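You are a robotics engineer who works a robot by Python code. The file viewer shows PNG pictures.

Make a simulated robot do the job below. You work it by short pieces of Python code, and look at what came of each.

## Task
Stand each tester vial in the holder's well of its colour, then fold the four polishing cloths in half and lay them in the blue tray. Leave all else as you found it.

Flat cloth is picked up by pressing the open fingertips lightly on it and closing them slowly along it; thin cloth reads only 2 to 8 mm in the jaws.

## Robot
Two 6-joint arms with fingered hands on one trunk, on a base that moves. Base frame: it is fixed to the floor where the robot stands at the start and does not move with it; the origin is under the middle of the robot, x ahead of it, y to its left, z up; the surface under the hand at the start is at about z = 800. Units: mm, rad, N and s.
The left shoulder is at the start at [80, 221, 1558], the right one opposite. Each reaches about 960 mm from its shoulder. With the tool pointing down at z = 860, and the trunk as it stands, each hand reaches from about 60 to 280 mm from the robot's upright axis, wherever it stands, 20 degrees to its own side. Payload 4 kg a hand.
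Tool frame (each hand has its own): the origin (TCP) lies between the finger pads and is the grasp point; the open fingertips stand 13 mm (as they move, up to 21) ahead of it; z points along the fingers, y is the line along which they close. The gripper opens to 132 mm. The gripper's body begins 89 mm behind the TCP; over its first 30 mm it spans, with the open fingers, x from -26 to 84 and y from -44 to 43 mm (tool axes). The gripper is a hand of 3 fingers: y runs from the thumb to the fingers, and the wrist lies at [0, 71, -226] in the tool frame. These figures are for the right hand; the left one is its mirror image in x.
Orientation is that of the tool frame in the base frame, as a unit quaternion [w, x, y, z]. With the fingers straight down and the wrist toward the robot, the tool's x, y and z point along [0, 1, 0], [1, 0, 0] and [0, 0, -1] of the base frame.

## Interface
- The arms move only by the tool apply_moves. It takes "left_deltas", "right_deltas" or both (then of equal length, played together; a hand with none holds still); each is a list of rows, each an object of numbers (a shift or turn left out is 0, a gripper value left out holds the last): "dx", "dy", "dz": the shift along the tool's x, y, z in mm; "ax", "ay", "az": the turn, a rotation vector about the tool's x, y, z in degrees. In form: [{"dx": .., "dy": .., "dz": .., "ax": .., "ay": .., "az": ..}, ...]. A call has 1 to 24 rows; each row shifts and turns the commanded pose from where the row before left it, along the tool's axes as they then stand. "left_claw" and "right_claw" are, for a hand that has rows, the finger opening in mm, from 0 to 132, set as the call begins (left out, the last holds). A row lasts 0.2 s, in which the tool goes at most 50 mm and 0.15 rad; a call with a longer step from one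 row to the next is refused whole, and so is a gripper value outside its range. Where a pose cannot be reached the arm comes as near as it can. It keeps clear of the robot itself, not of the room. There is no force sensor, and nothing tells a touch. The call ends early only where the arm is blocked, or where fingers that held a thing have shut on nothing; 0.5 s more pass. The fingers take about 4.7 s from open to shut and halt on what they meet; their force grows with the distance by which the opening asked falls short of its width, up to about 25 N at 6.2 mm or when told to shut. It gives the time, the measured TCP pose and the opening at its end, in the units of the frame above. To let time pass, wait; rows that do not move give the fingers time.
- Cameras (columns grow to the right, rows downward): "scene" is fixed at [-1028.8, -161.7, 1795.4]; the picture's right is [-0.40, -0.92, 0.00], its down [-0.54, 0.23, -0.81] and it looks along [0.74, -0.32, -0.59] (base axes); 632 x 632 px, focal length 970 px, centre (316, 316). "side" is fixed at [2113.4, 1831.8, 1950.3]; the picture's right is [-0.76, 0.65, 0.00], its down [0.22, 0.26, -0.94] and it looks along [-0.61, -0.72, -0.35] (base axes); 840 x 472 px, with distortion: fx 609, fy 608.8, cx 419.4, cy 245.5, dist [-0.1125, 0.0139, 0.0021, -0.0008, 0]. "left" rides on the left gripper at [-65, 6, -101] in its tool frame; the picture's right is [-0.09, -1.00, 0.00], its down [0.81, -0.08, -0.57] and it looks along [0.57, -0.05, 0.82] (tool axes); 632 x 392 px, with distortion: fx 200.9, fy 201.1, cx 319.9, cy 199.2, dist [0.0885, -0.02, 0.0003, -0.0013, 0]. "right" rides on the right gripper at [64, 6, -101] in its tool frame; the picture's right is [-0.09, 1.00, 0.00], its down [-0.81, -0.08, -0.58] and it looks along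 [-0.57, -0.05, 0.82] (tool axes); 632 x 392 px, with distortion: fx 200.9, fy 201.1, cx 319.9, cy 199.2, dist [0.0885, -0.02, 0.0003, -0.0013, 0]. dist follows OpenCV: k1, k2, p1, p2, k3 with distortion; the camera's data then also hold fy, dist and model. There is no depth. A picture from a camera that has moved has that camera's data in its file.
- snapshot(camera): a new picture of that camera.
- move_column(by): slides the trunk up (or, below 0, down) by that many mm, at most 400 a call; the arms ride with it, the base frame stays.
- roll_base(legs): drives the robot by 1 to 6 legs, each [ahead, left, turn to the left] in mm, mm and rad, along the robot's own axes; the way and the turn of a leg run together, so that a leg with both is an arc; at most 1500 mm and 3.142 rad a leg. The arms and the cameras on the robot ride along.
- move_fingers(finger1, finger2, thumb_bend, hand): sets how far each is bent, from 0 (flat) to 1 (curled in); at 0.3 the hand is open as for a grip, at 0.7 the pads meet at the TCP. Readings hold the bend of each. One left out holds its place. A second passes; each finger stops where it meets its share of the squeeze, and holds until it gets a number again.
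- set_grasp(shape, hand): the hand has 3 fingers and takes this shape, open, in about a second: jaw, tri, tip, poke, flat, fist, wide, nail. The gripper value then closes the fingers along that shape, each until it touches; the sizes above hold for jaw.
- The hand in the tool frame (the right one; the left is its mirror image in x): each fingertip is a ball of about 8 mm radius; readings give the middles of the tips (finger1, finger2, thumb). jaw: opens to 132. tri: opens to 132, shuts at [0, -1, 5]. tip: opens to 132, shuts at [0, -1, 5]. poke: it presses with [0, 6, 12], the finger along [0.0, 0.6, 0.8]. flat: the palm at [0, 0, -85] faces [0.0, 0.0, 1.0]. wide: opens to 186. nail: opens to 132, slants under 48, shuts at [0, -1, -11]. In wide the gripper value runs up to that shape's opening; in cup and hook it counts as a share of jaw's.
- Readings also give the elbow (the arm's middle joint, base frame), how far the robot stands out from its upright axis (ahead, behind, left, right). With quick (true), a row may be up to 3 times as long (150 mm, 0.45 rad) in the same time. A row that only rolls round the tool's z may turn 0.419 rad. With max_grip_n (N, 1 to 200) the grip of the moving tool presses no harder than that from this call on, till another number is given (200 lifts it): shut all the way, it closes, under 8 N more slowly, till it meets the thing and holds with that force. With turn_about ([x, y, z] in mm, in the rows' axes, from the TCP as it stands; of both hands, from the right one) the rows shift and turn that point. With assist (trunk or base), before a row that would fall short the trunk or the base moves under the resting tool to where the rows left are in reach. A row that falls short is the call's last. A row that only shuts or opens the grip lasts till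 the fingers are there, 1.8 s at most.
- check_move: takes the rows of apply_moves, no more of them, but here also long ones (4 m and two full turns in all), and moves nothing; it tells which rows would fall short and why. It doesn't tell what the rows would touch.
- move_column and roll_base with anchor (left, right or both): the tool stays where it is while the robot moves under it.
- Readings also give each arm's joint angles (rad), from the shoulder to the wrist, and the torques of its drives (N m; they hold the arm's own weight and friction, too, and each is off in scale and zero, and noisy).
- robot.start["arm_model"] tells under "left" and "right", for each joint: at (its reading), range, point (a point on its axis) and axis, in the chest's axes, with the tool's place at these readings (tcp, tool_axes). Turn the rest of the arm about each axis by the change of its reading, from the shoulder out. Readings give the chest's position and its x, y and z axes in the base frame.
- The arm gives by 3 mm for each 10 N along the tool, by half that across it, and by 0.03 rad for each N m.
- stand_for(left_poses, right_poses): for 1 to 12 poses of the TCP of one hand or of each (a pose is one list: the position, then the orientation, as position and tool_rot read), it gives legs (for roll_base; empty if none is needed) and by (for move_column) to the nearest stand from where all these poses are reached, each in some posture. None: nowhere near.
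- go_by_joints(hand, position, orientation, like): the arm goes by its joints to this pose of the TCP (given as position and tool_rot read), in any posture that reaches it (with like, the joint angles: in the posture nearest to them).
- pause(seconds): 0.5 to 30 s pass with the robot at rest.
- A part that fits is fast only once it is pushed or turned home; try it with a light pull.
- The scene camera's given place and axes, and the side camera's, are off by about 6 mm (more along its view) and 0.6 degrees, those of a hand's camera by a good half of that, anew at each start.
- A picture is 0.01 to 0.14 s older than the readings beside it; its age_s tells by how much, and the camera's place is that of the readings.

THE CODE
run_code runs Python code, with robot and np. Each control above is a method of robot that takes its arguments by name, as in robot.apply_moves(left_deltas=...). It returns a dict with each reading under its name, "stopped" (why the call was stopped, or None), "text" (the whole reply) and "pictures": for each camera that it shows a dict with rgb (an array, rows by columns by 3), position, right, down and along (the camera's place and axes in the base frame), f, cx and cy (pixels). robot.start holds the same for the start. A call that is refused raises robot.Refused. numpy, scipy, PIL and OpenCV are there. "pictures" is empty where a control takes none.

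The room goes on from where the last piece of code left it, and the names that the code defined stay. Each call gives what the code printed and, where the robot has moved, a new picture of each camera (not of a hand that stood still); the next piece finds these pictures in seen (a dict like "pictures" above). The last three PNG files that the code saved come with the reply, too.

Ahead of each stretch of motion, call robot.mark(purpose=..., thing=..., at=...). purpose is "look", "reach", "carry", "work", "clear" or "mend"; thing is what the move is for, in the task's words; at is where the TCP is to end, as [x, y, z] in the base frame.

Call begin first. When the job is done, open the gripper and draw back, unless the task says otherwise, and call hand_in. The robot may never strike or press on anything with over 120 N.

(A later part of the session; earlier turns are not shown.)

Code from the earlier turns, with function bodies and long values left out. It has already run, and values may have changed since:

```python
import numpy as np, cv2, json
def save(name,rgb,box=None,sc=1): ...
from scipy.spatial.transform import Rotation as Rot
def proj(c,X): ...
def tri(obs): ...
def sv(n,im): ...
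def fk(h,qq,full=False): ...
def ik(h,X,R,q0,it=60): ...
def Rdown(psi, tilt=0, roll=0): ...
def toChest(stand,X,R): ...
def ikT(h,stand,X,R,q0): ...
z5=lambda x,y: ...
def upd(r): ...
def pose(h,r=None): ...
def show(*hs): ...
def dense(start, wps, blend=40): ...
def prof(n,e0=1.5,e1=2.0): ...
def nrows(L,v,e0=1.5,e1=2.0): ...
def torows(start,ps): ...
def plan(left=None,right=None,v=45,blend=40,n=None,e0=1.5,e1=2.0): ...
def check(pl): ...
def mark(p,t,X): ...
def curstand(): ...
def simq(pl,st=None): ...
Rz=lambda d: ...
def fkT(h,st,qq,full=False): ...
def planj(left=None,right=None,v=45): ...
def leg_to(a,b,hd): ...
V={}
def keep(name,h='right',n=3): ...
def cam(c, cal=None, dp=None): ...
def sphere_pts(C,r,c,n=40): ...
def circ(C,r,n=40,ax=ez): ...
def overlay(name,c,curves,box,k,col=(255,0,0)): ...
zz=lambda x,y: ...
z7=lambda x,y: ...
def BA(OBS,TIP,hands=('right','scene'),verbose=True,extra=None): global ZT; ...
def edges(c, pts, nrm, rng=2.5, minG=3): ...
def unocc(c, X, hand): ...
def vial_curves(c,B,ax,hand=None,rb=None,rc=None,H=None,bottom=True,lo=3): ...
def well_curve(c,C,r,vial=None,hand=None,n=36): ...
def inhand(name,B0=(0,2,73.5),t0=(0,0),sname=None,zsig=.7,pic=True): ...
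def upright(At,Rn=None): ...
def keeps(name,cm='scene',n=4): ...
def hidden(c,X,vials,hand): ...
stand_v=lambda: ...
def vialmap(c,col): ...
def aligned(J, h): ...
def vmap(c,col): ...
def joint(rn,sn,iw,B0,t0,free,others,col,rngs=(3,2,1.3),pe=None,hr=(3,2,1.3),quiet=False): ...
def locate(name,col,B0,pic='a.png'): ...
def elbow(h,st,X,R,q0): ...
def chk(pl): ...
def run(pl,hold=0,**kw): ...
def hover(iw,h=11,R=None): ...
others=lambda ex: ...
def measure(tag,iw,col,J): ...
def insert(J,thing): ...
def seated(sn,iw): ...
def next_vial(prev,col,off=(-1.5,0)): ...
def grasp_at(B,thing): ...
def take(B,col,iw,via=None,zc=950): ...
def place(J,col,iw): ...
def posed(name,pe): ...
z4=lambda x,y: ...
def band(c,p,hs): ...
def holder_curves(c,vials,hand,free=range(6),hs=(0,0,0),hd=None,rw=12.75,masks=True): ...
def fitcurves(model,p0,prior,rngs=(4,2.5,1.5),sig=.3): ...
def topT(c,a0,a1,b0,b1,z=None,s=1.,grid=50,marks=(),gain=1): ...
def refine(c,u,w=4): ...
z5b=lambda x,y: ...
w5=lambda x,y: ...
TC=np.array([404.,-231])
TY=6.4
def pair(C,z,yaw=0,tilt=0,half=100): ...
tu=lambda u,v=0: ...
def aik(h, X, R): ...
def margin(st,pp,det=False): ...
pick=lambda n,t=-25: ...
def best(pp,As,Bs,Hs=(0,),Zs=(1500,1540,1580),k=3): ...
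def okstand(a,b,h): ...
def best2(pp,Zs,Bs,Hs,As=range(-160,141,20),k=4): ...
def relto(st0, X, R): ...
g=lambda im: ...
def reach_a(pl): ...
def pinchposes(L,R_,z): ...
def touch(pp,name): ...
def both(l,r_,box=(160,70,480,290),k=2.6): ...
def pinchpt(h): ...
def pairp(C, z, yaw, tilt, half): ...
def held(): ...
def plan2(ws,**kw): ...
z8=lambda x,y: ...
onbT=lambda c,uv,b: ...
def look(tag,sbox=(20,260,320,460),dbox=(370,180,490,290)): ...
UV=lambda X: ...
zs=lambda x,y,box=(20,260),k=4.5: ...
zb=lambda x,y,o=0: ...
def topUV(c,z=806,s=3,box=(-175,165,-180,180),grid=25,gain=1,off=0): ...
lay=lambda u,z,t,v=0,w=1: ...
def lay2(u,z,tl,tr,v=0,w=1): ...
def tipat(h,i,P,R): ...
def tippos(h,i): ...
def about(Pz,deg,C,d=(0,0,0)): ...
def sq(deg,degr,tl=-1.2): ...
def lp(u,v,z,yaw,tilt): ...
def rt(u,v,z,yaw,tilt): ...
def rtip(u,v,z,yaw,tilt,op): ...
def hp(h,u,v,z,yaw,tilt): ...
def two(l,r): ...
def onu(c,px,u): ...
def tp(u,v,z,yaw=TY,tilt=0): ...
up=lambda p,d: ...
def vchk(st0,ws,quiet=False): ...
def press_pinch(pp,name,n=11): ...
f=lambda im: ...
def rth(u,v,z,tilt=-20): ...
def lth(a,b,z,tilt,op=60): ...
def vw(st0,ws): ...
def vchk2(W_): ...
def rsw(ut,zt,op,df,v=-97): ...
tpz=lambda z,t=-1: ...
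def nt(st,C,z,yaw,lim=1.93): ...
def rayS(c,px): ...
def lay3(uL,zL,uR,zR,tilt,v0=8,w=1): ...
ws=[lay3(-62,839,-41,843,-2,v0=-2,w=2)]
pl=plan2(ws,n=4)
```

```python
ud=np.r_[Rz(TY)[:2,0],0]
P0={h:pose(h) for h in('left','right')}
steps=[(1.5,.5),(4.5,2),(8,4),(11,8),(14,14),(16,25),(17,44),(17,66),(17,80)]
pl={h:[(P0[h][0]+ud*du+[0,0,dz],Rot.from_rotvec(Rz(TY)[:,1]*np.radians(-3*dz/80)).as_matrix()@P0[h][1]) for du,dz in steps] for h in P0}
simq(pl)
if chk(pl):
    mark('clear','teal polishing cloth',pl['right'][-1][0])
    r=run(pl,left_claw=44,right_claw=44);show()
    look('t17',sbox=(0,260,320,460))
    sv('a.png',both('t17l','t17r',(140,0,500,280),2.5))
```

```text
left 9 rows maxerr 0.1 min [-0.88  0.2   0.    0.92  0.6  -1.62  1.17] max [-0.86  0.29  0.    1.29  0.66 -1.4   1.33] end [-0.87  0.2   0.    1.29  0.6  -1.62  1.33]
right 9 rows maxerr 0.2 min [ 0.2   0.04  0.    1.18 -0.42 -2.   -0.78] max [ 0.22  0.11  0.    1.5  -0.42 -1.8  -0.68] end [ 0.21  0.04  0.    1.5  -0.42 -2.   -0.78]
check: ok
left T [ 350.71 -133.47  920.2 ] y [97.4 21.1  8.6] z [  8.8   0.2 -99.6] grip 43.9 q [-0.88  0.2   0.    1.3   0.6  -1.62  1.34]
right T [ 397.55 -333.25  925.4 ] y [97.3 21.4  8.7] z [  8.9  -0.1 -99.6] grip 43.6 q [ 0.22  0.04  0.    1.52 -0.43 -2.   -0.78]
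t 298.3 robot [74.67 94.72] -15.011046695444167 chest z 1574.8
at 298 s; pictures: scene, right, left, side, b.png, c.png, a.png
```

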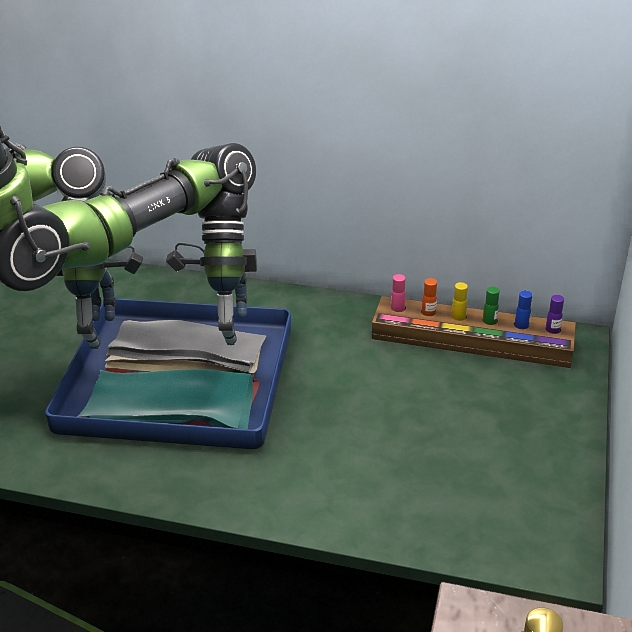

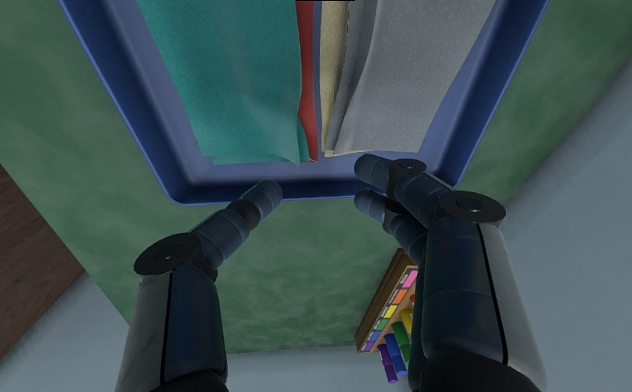

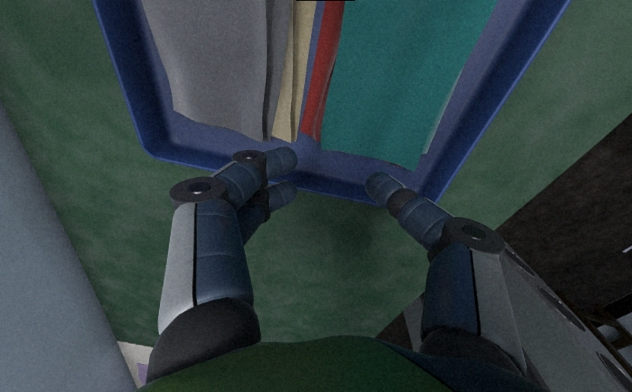

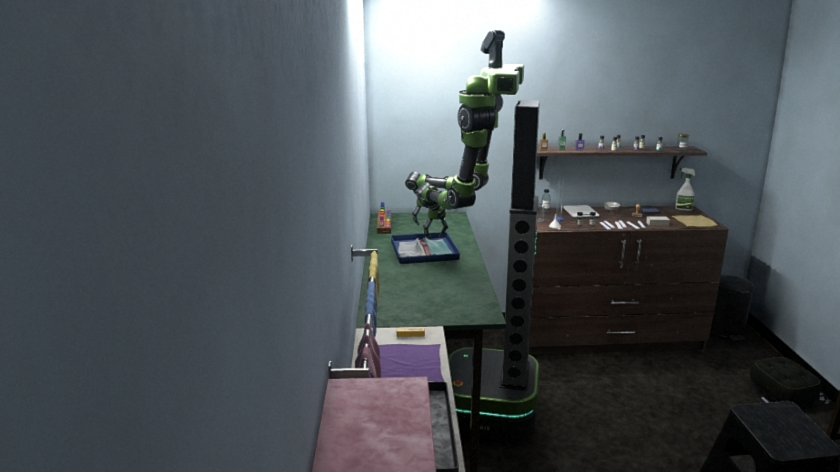

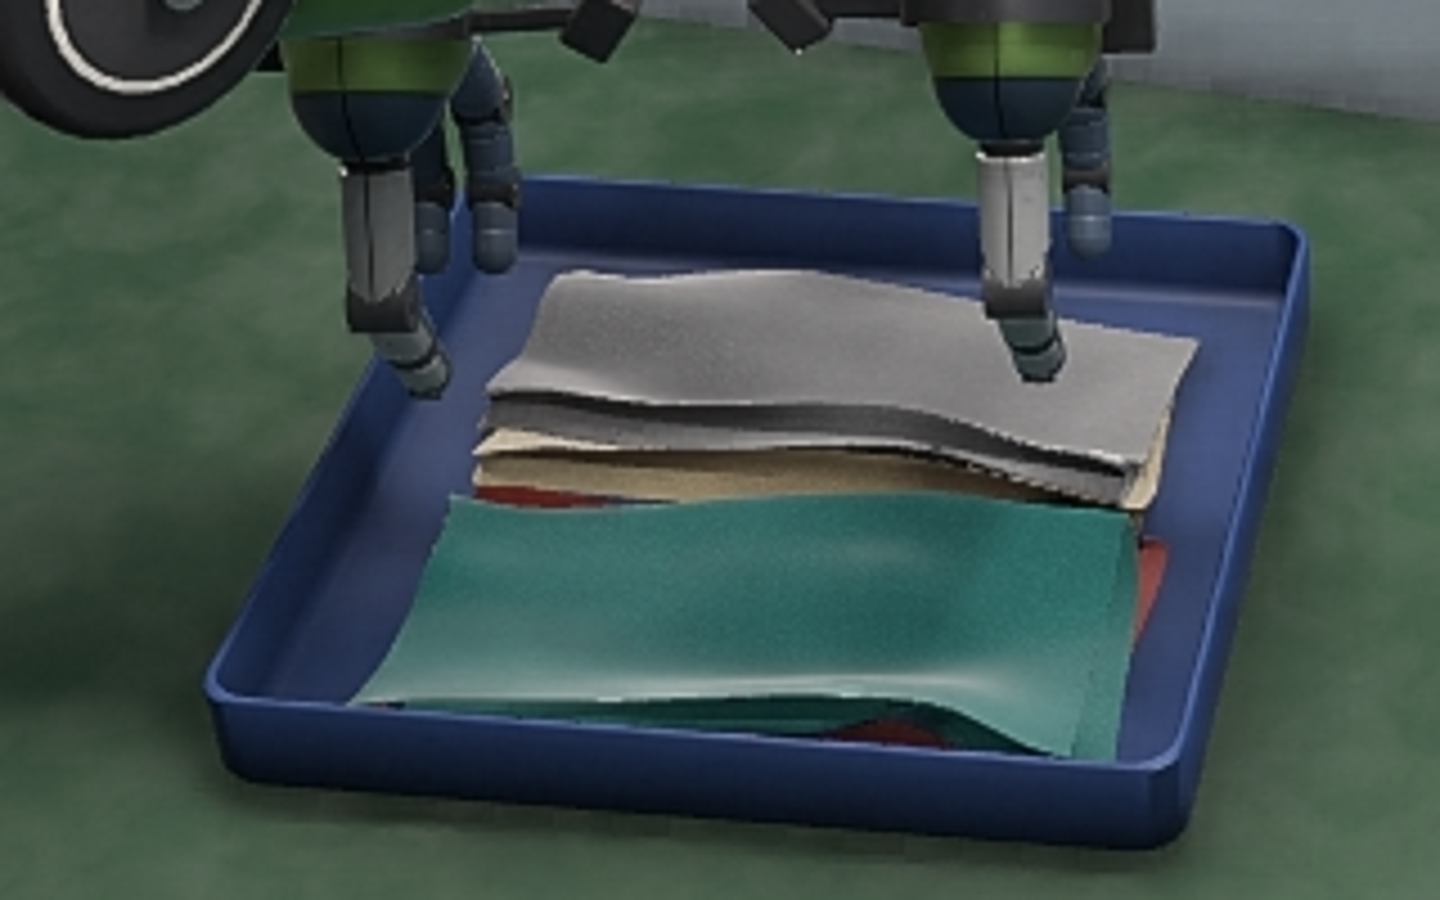

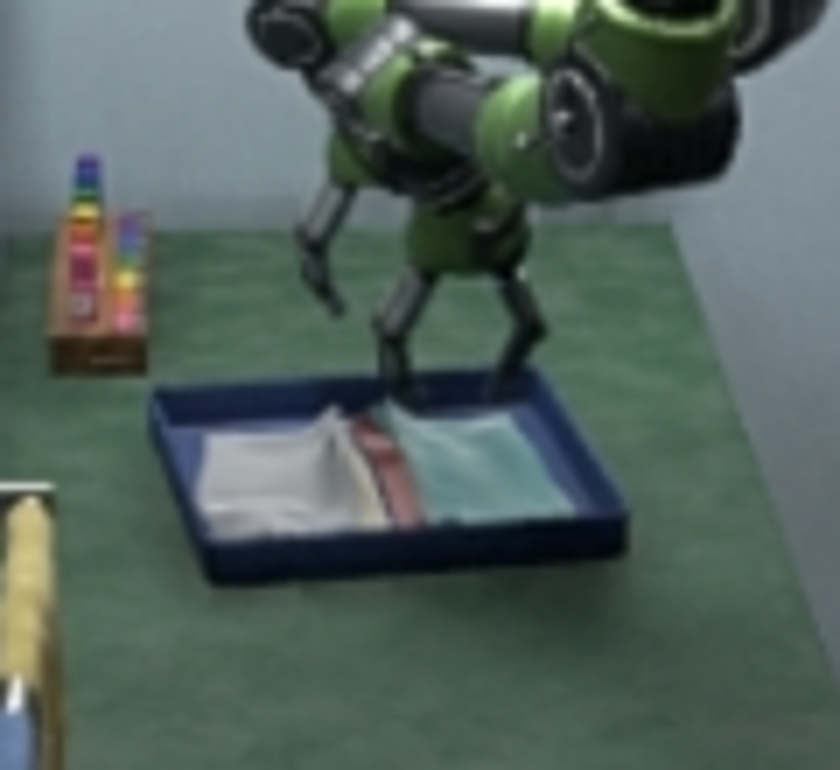

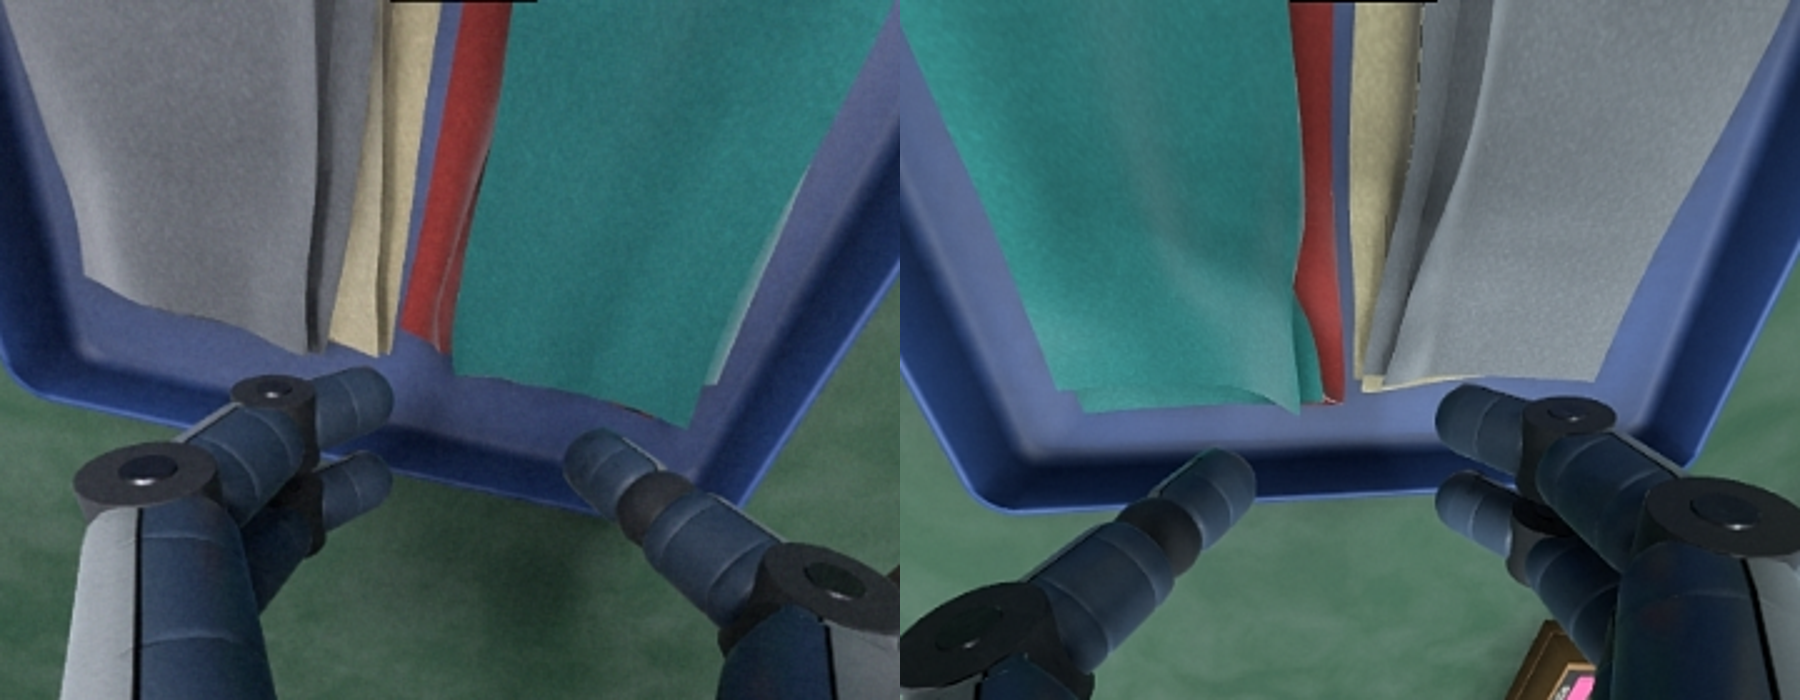

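```python
keep('t17r',n=6);keep('t17l','left',n=8);keeps('st17',n=5)
sv('a.png',np.hstack([topUV(cam(V['t17l']),z=813,s=3.5,box=(-170,160,-10,180),grid=20,gain=1.5),topUV(cam(V['t17r']),z=813,s=3.5,box=(-170,160,-180,10),grid=20,gain=1.3)]))
save('b.png',np.clip(V['st17']['rgb']*1.25,0,255),(60,310,280,440),7)
save('c.png',np.clip(V['t17r']['rgb']*1.4,0,255),(180,60,380,190),7)
```

```text
at 298 s; pictures: a.png, b.png, c.png
```

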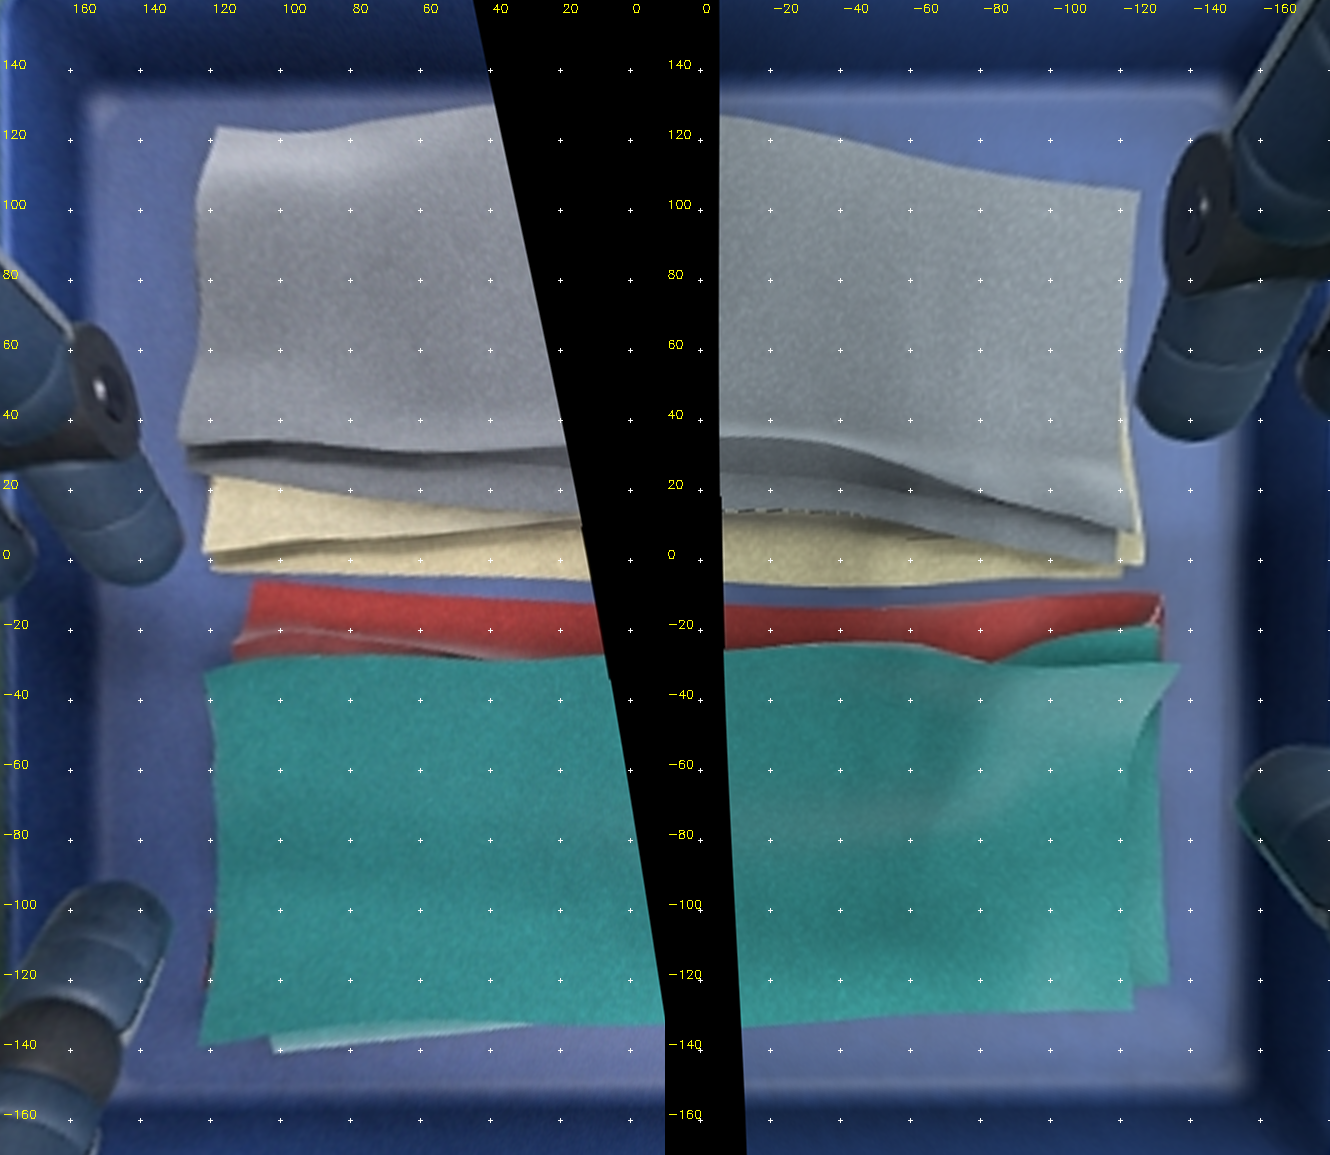

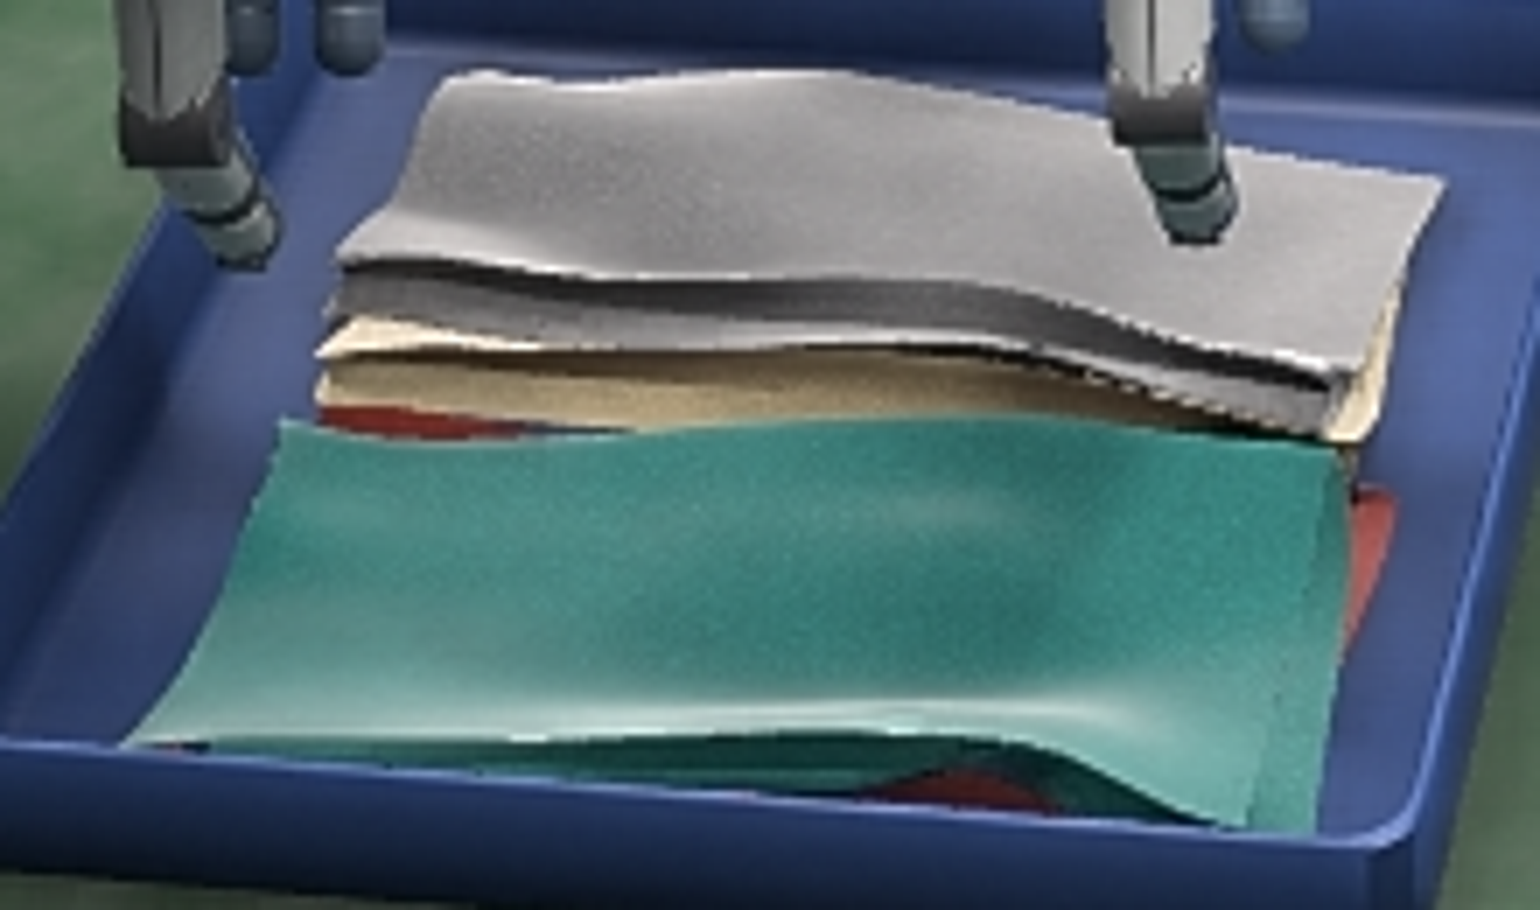

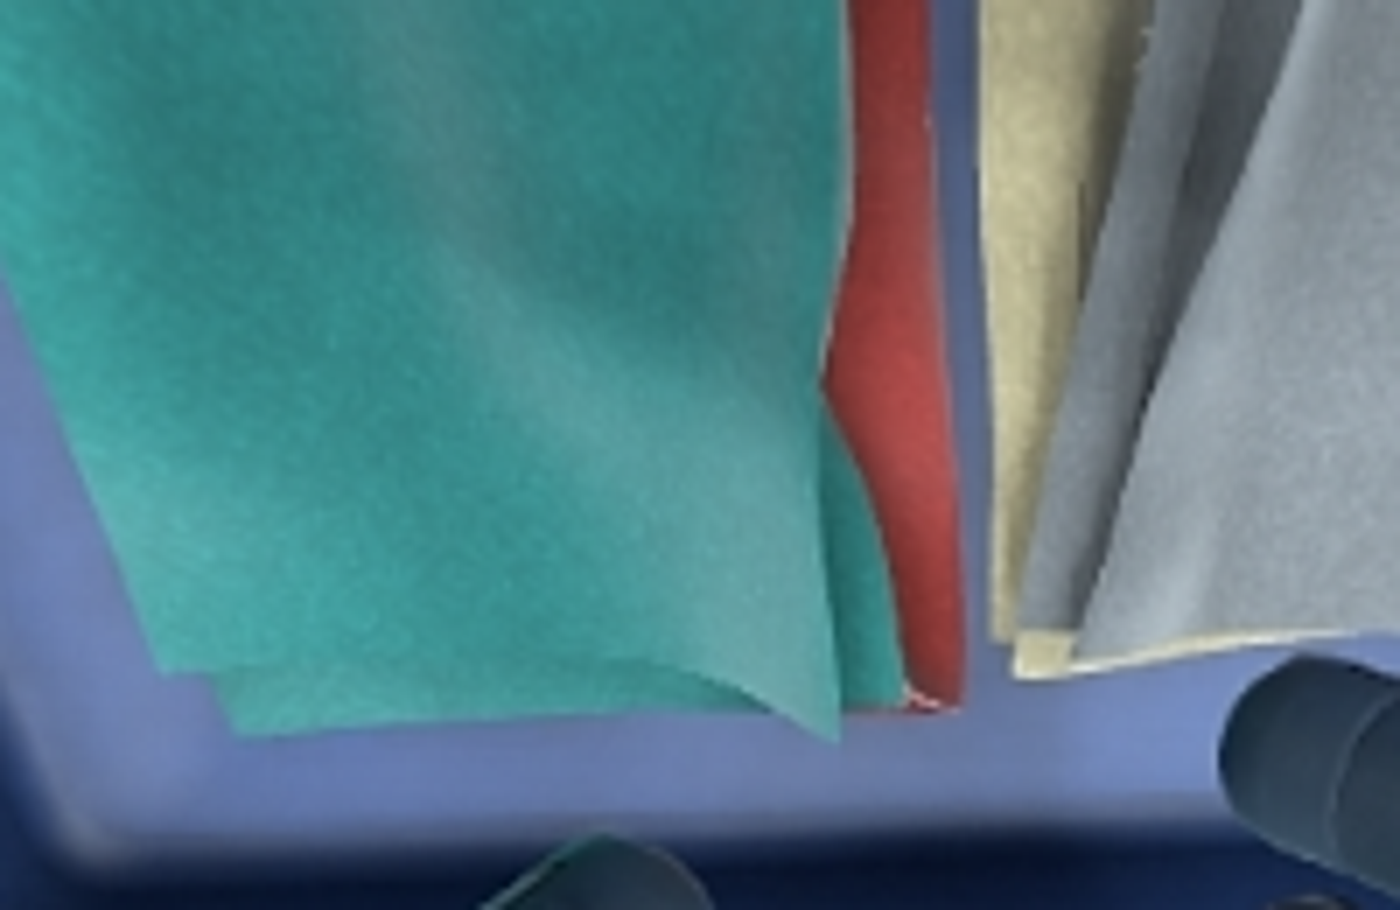

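```python
S_=cam(V['st17']);Rr=cam(V['t17r']);Ll=cam(V['t17l'])
def uvz(X): return np.r_[UV(X)[:2],X[2]].round(1)
def sp(x,y): return np.array([60+x/7-.5,310+y/7-.5])
def fromtop(c,u,v,z=813): return proj(c,np.r_[tu(u,v)[:2],z])
for nm,s,(c_,u,v) in [('fold R',sp(1335,452),(Rr,-29.5,-136.5)),('fold L',sp(281,420),(Ll,-32,121.5)),('hem R top',sp(1246,822),(Rr,-129,-124)),('hem L top',sp(120,745),(Ll,-138,123)),('grey fold L',sp(337,255),(Ll,34,129)),('grey fold R',sp(1355,375),(Rr,9,-124)),('grey hem R',sp(1446,180),(Rr,105.5,-126)),('red fold R',sp(1395,495),(Rr,-9.5,-132))]:
    X,e=tri([(S_,s),(c_,fromtop(c_,u,v))]);print(nm,uvz(X),e)
# curves: best crossing of a scene ray with an edge seen by the hand camera
def cross(s,c_,pts):
    best=None
    for (u0,v0),(u1,v1) in zip(pts,pts[1:]):
        for f in np.linspace(0,1,20):
            X,e=tri([(S_,s),(c_,fromtop(c_,u0+f*(u1-u0),v0+f*(v1-v0)))]);k=np.abs(e).sum()
            if best is None or k<best[0]: best=(k,uvz(X))
    return best
for s in[(700,737),(850,733),(980,737),(1050,748)]: print('hem',cross(sp(*s),Rr,[(-134,-10),(-131,-50),(-129,-100),(-129,-124)]))
for s in[(850,420),(980,415),(1100,425),(1200,440)]: print('fold',cross(sp(*s),Rr,[(-26,-7),(-23.5,-45),(-25,-65),(-29.5,-84),(-29.5,-136)]))
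for s in[(850,280),(950,282),(1050,300)]: print('grey fold',cross(sp(*s),Rr,[(35,-7),(35,-30),(28,-55),(17,-90),(9,-124)]))
```

```text
Traceback (most recent call last):
  File "code146", line 6, in <module>
    X,e=tri([(S_,s),(c_,fromtop(c_,u,v))]);print(nm,uvz(X),e)
                                                    ~~~^^^
  File "code146", line 2, in uvz
    def uvz(X): return np.r_[UV(X)[:2],X[2]].round(1)
                       ~~~~~^^^^^^^^^^^^^^^^
ValueError: all the input arrays must have same number of dimensions, but the array at index 0 has 2 dimension(s) and the array at index 1 has 1 dimension(s)
at 298 s; pictures: none, as the robot has not moved
```

```python
def uvz(X): return np.r_[(X[:2]-TC)@Rz(TY)[:2,:2],X[2]].round(1)
for nm,s,(c_,u,v) in [('fold R',sp(1335,452),(Rr,-29.5,-136.5)),('fold L',sp(281,420),(Ll,-32,121.5)),('hem R top',sp(1246,822),(Rr,-129,-124)),('hem L top',sp(120,745),(Ll,-138,123)),('grey fold L',sp(337,255),(Ll,34,129)),('grey fold R',sp(1355,375),(Rr,9,-124)),('grey hem R',sp(1446,180),(Rr,105.5,-126)),('red fold R',sp(1395,495),(Rr,-9.5,-132))]:
    X,e=tri([(S_,s),(c_,fromtop(c_,u,v))]);print(nm,uvz(X),e)
def cross(s,c_,pts):
    best=None
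    for (u0,v0),(u1,v1) in zip(pts,pts[1:]):
        for f in np.linspace(0,1,20):
            X,e=tri([(S_,s),(c_,fromtop(c_,u0+f*(u1-u0),v0+f*(v1-v0)))]);k=np.abs(e).sum()
            if best is None or k<best[0]: best=(k,uvz(X))
    return best
for s in[(700,737),(850,733),(980,737),(1050,748)]: print('hem',cross(sp(*s),Rr,[(-134,-10),(-131,-50),(-129,-100),(-129,-124)]))
for s in[(850,420),(980,415),(1100,425),(1200,440)]: print('fold',cross(sp(*s),Rr,[(-26,-7),(-23.5,-45),(-25,-65),(-29.5,-84),(-29.5,-136)]))
for s in[(850,280),(950,282),(1050,300)]: print('grey fold',cross(sp(*s),Rr,[(35,-7),(35,-30),(28,-55),(17,-90),(9,-124)]))
```

```text
fold R [ -28.6 -126.5  835.9] [array([-0.6,  0.4]), array([0.6, 1. ])]
fold L [-32.2 116.6 826.4] [array([0., 0.]), array([-0.,  0.])]
hem R top [-127.8 -124.4  814.7] [array([-0.7,  0.3]), array([0.8, 1. ])]
hem L top [-135.4  121.   818.5] [array([0., 0.]), array([-0.,  0.])]
grey fold L [ 29.9 123.3 825.9] [array([-0.3, -0.1]), array([-0. , -0.5])]
grey fold R [   8.8 -121.7  826. ] [array([-1.8,  1.3]), array([1.7, 2.9])]
grey hem R [ 107.7 -127.6  810.4] [array([-0.2,  0.3]), array([0.4, 0.4])]
red fold R [  -8.5 -135.3  807.9] [array([-0.5,  0.4]), array([0.5, 0.8])]
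hem (np.float64(10.2), array([-127.5,   -9.3,  826.9]))
hem (np.float64(0.2), array([-124.1,  -39.1,  828.4]))
hem (np.float64(1.2999999999999998), array([-122.5,  -67.8,  828.9]))
hem (np.float64(0.9), array([-122.6,  -82.9,  827.4]))
fold (np.float64(0.5), array([-25.6, -15.2, 833.3]))
fold (np.float64(0.5), array([-24. , -45.5, 836.3]))
fold (np.float64(0.30000000000000004), array([-28.3, -74.2, 839.5]))
fold (np.float64(0.5), array([-29.2, -97.2, 838.1]))
grey fold (np.float64(11.0), array([ 28.8,  -5.6, 830.8]))
grey fold (np.float64(0.5), array([ 29.9, -25. , 830.7]))
grey fold (np.float64(0.1), array([ 23.6, -50.6, 832.6]))
at 298 s; pictures: none, as the robot has not moved
```

```python
wl=[(np.array([335,-70,975.]),Rdown(4,-18)),(np.array([310,90,1000.]),Rdown(-8,-26))]
wr=[(np.array([375,-300,975.]),Rdown(4,-18)),(np.array([315,-175,1000.]),Rdown(-8,-28))]
pl=plan(left=wl,right=wr,v=30,blend=40);simq(pl)
ok=chk(pl)
if ok:
    mark('clear','polishing cloths in the blue tray',wr[-1][0])
    r=run(pl,left_claw=105,right_claw=105);show()
    keeps('send',n=5);keeps('dend','side',n=3)
    save('a.png',V['send']['rgb'],(20,270,320,460),4.5);save('b.png',V['send']['rgb'],(360,255,600,380),6)
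```

```text
left 10 rows maxerr 0.2 min [-0.97 -0.49  0.    1.37  0.23 -1.84  1.13] max [-0.88  0.16  0.    2.19  0.57 -1.66  1.37] end [-0.97 -0.49  0.    2.19  0.23 -1.82  1.13]
right 10 rows maxerr 6.9 min [-0.11 -0.55  0.    1.56 -0.4  -2.01 -0.75] max [ 0.24  0.01  0.    2.22 -0.   -1.88 -0.02] end [-0.11 -0.55  0.    2.22 -0.   -1.88 -0.02]
check: ok
left T [308.87  90.1  999.6 ] y [ 89.  -12.4  43.9] z [ 43.4  -6.  -89.9] grip 105.9 q [-1.   -0.47  0.    2.18  0.23 -1.81  1.17]
right T [ 314.6  -174.68 1000.4 ] y [ 87.4 -12.   47.1] z [ 46.6  -6.8 -88.2] grip 104.9 q [-0.07 -0.56  0.    2.23 -0.01 -1.88 -0.06]
t 301.7 robot [74.67 94.72] -15.011046695444167 chest z 1574.8
at 302 s; pictures: scene, right, left, side, a.png, b.png
```

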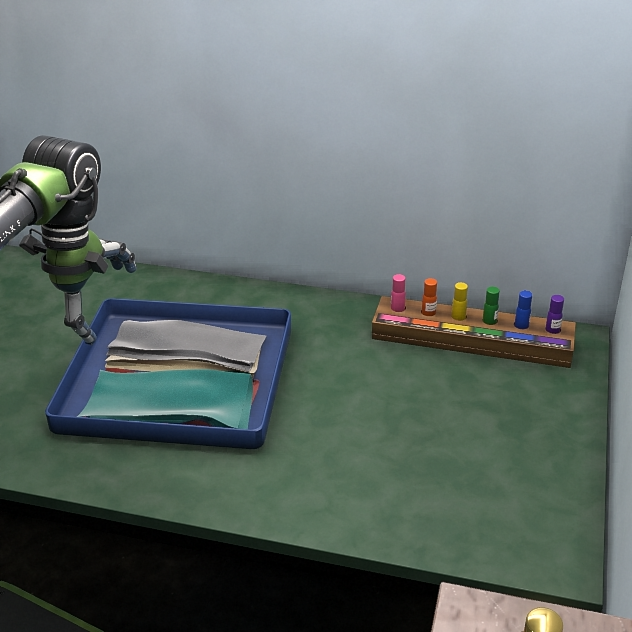

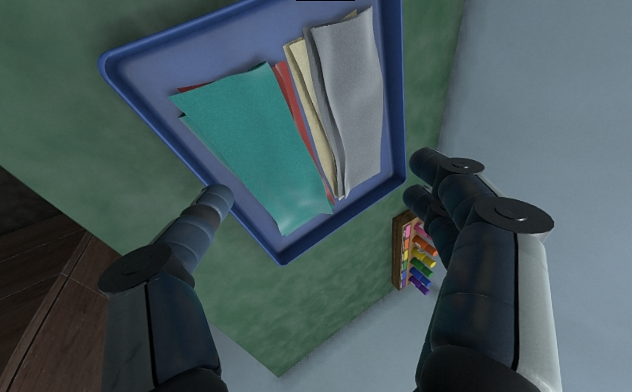

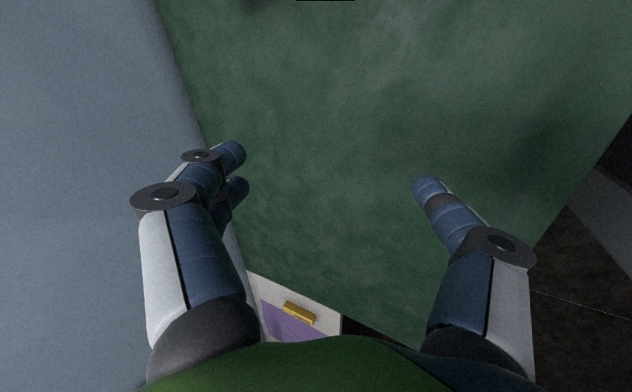

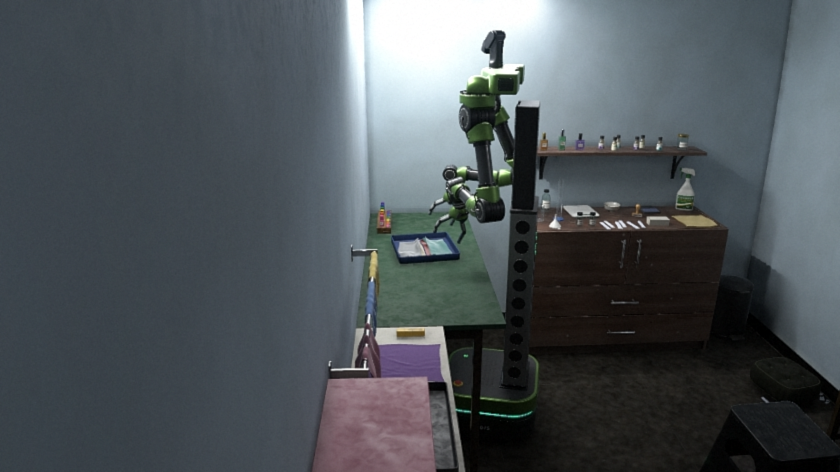

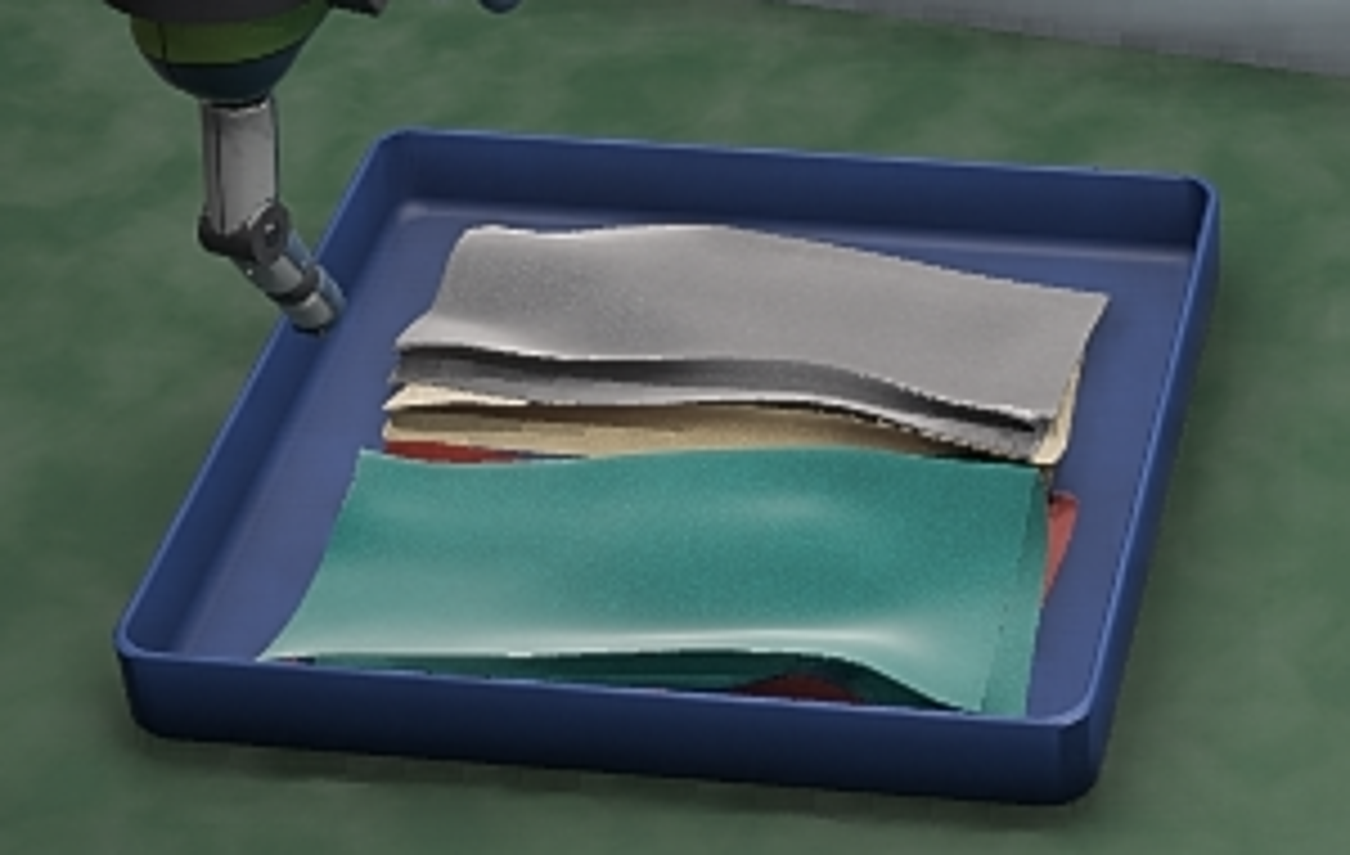

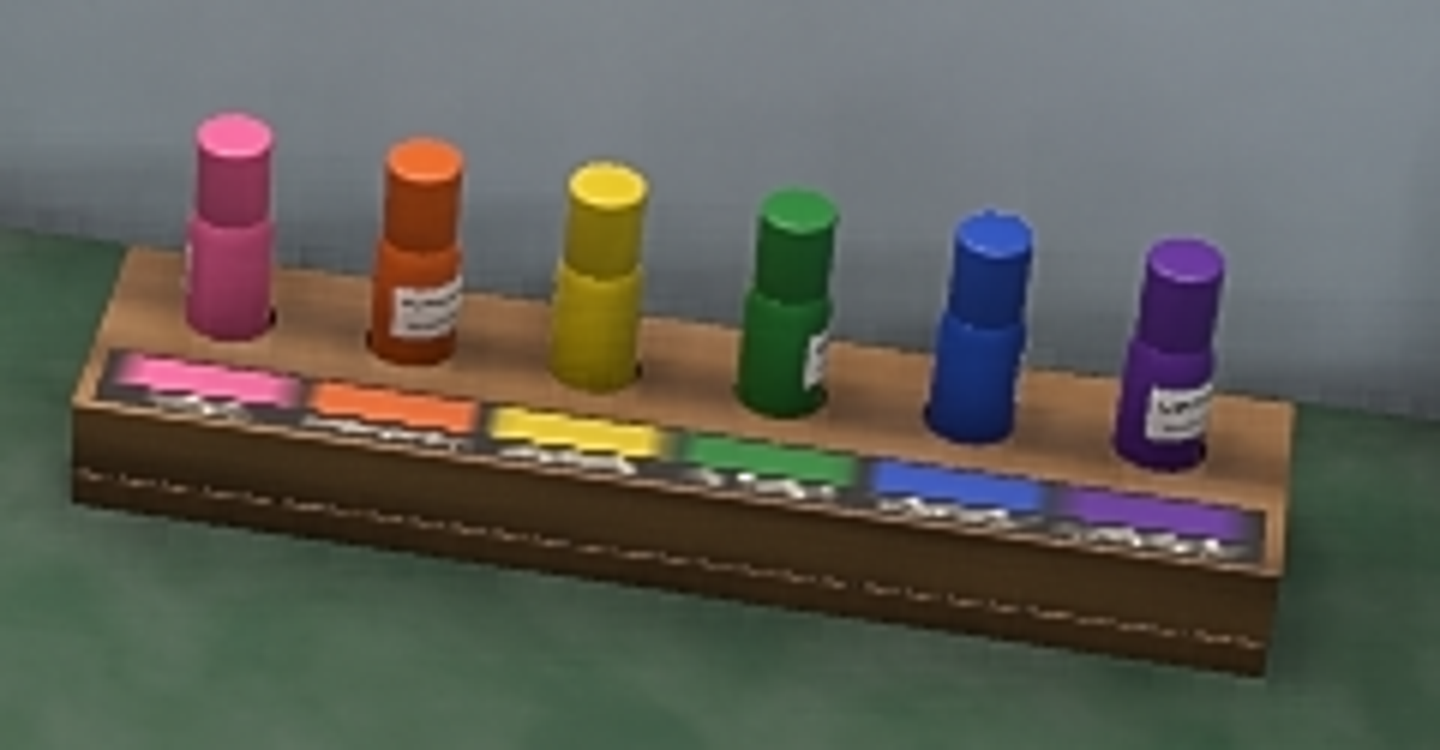

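```python
s0=robot.start['pictures']
sv('a.png',np.vstack([np.asarray(s0['side']['rgb']).astype(np.uint8),V['dend']['rgb'].astype(np.uint8)]))
sv('b.png',np.hstack([np.asarray(s0['scene']['rgb']).astype(np.uint8),V['send']['rgb'].astype(np.uint8)]))
keep('endr',n=5);sv('c.png',topUV(cam(V['endr']),z=813,s=3,grid=50,gain=1.3))
```

```text
at 302 s; pictures: a.png, b.png, c.png
```

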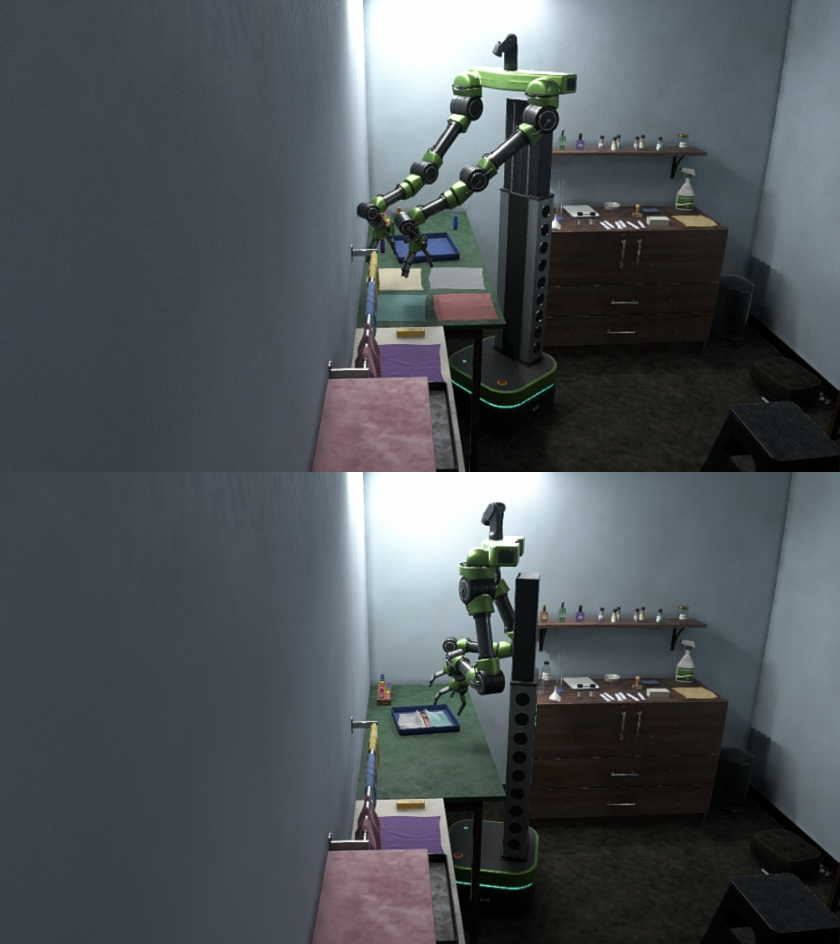

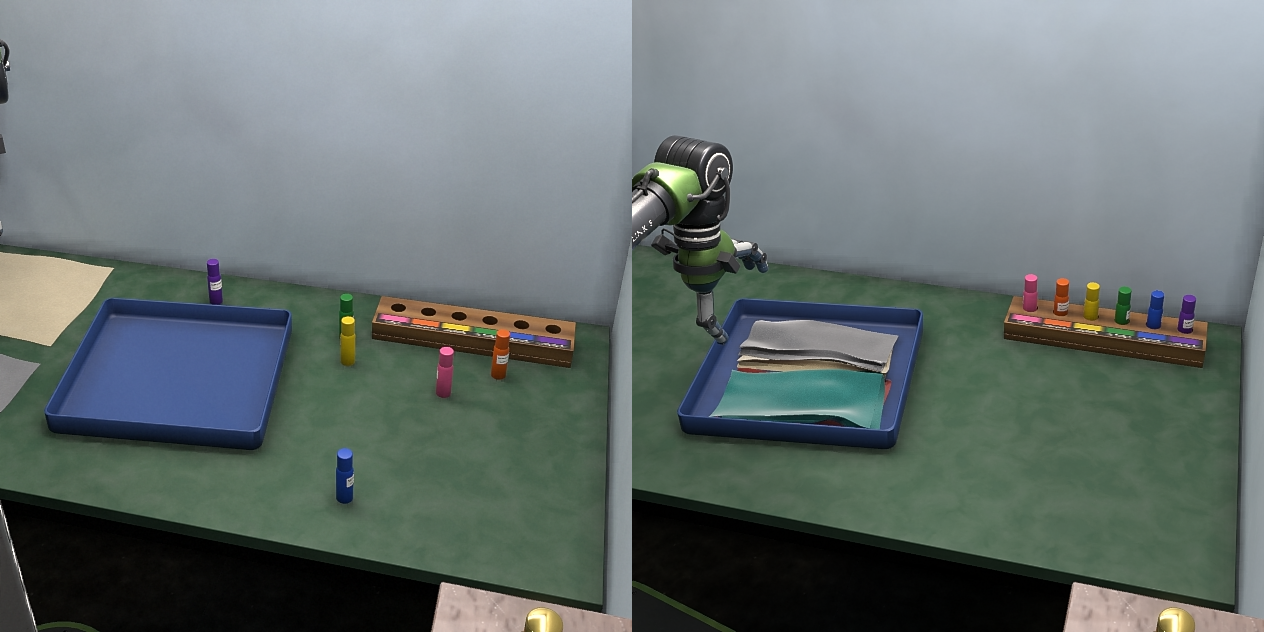

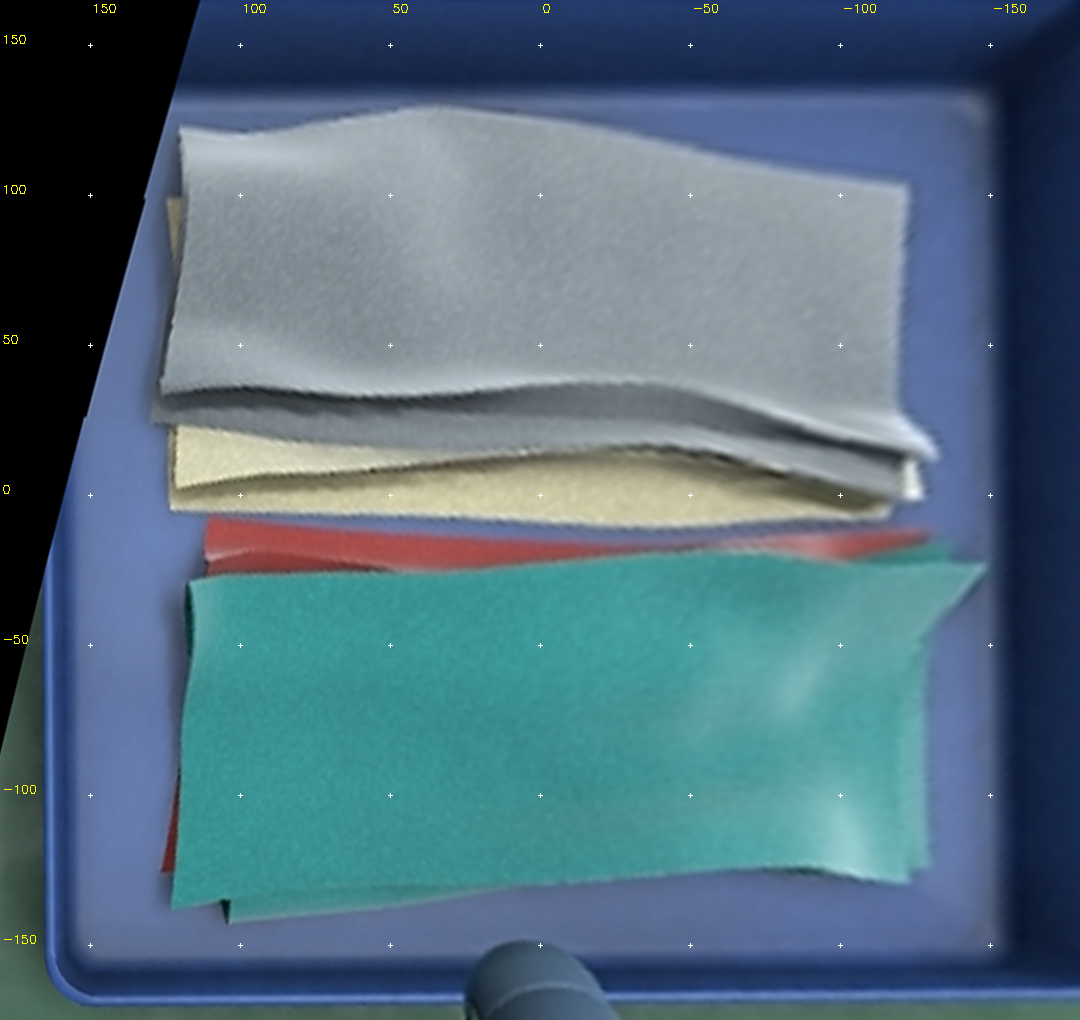

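Request:
hand_in()

```text
Handed in.
```

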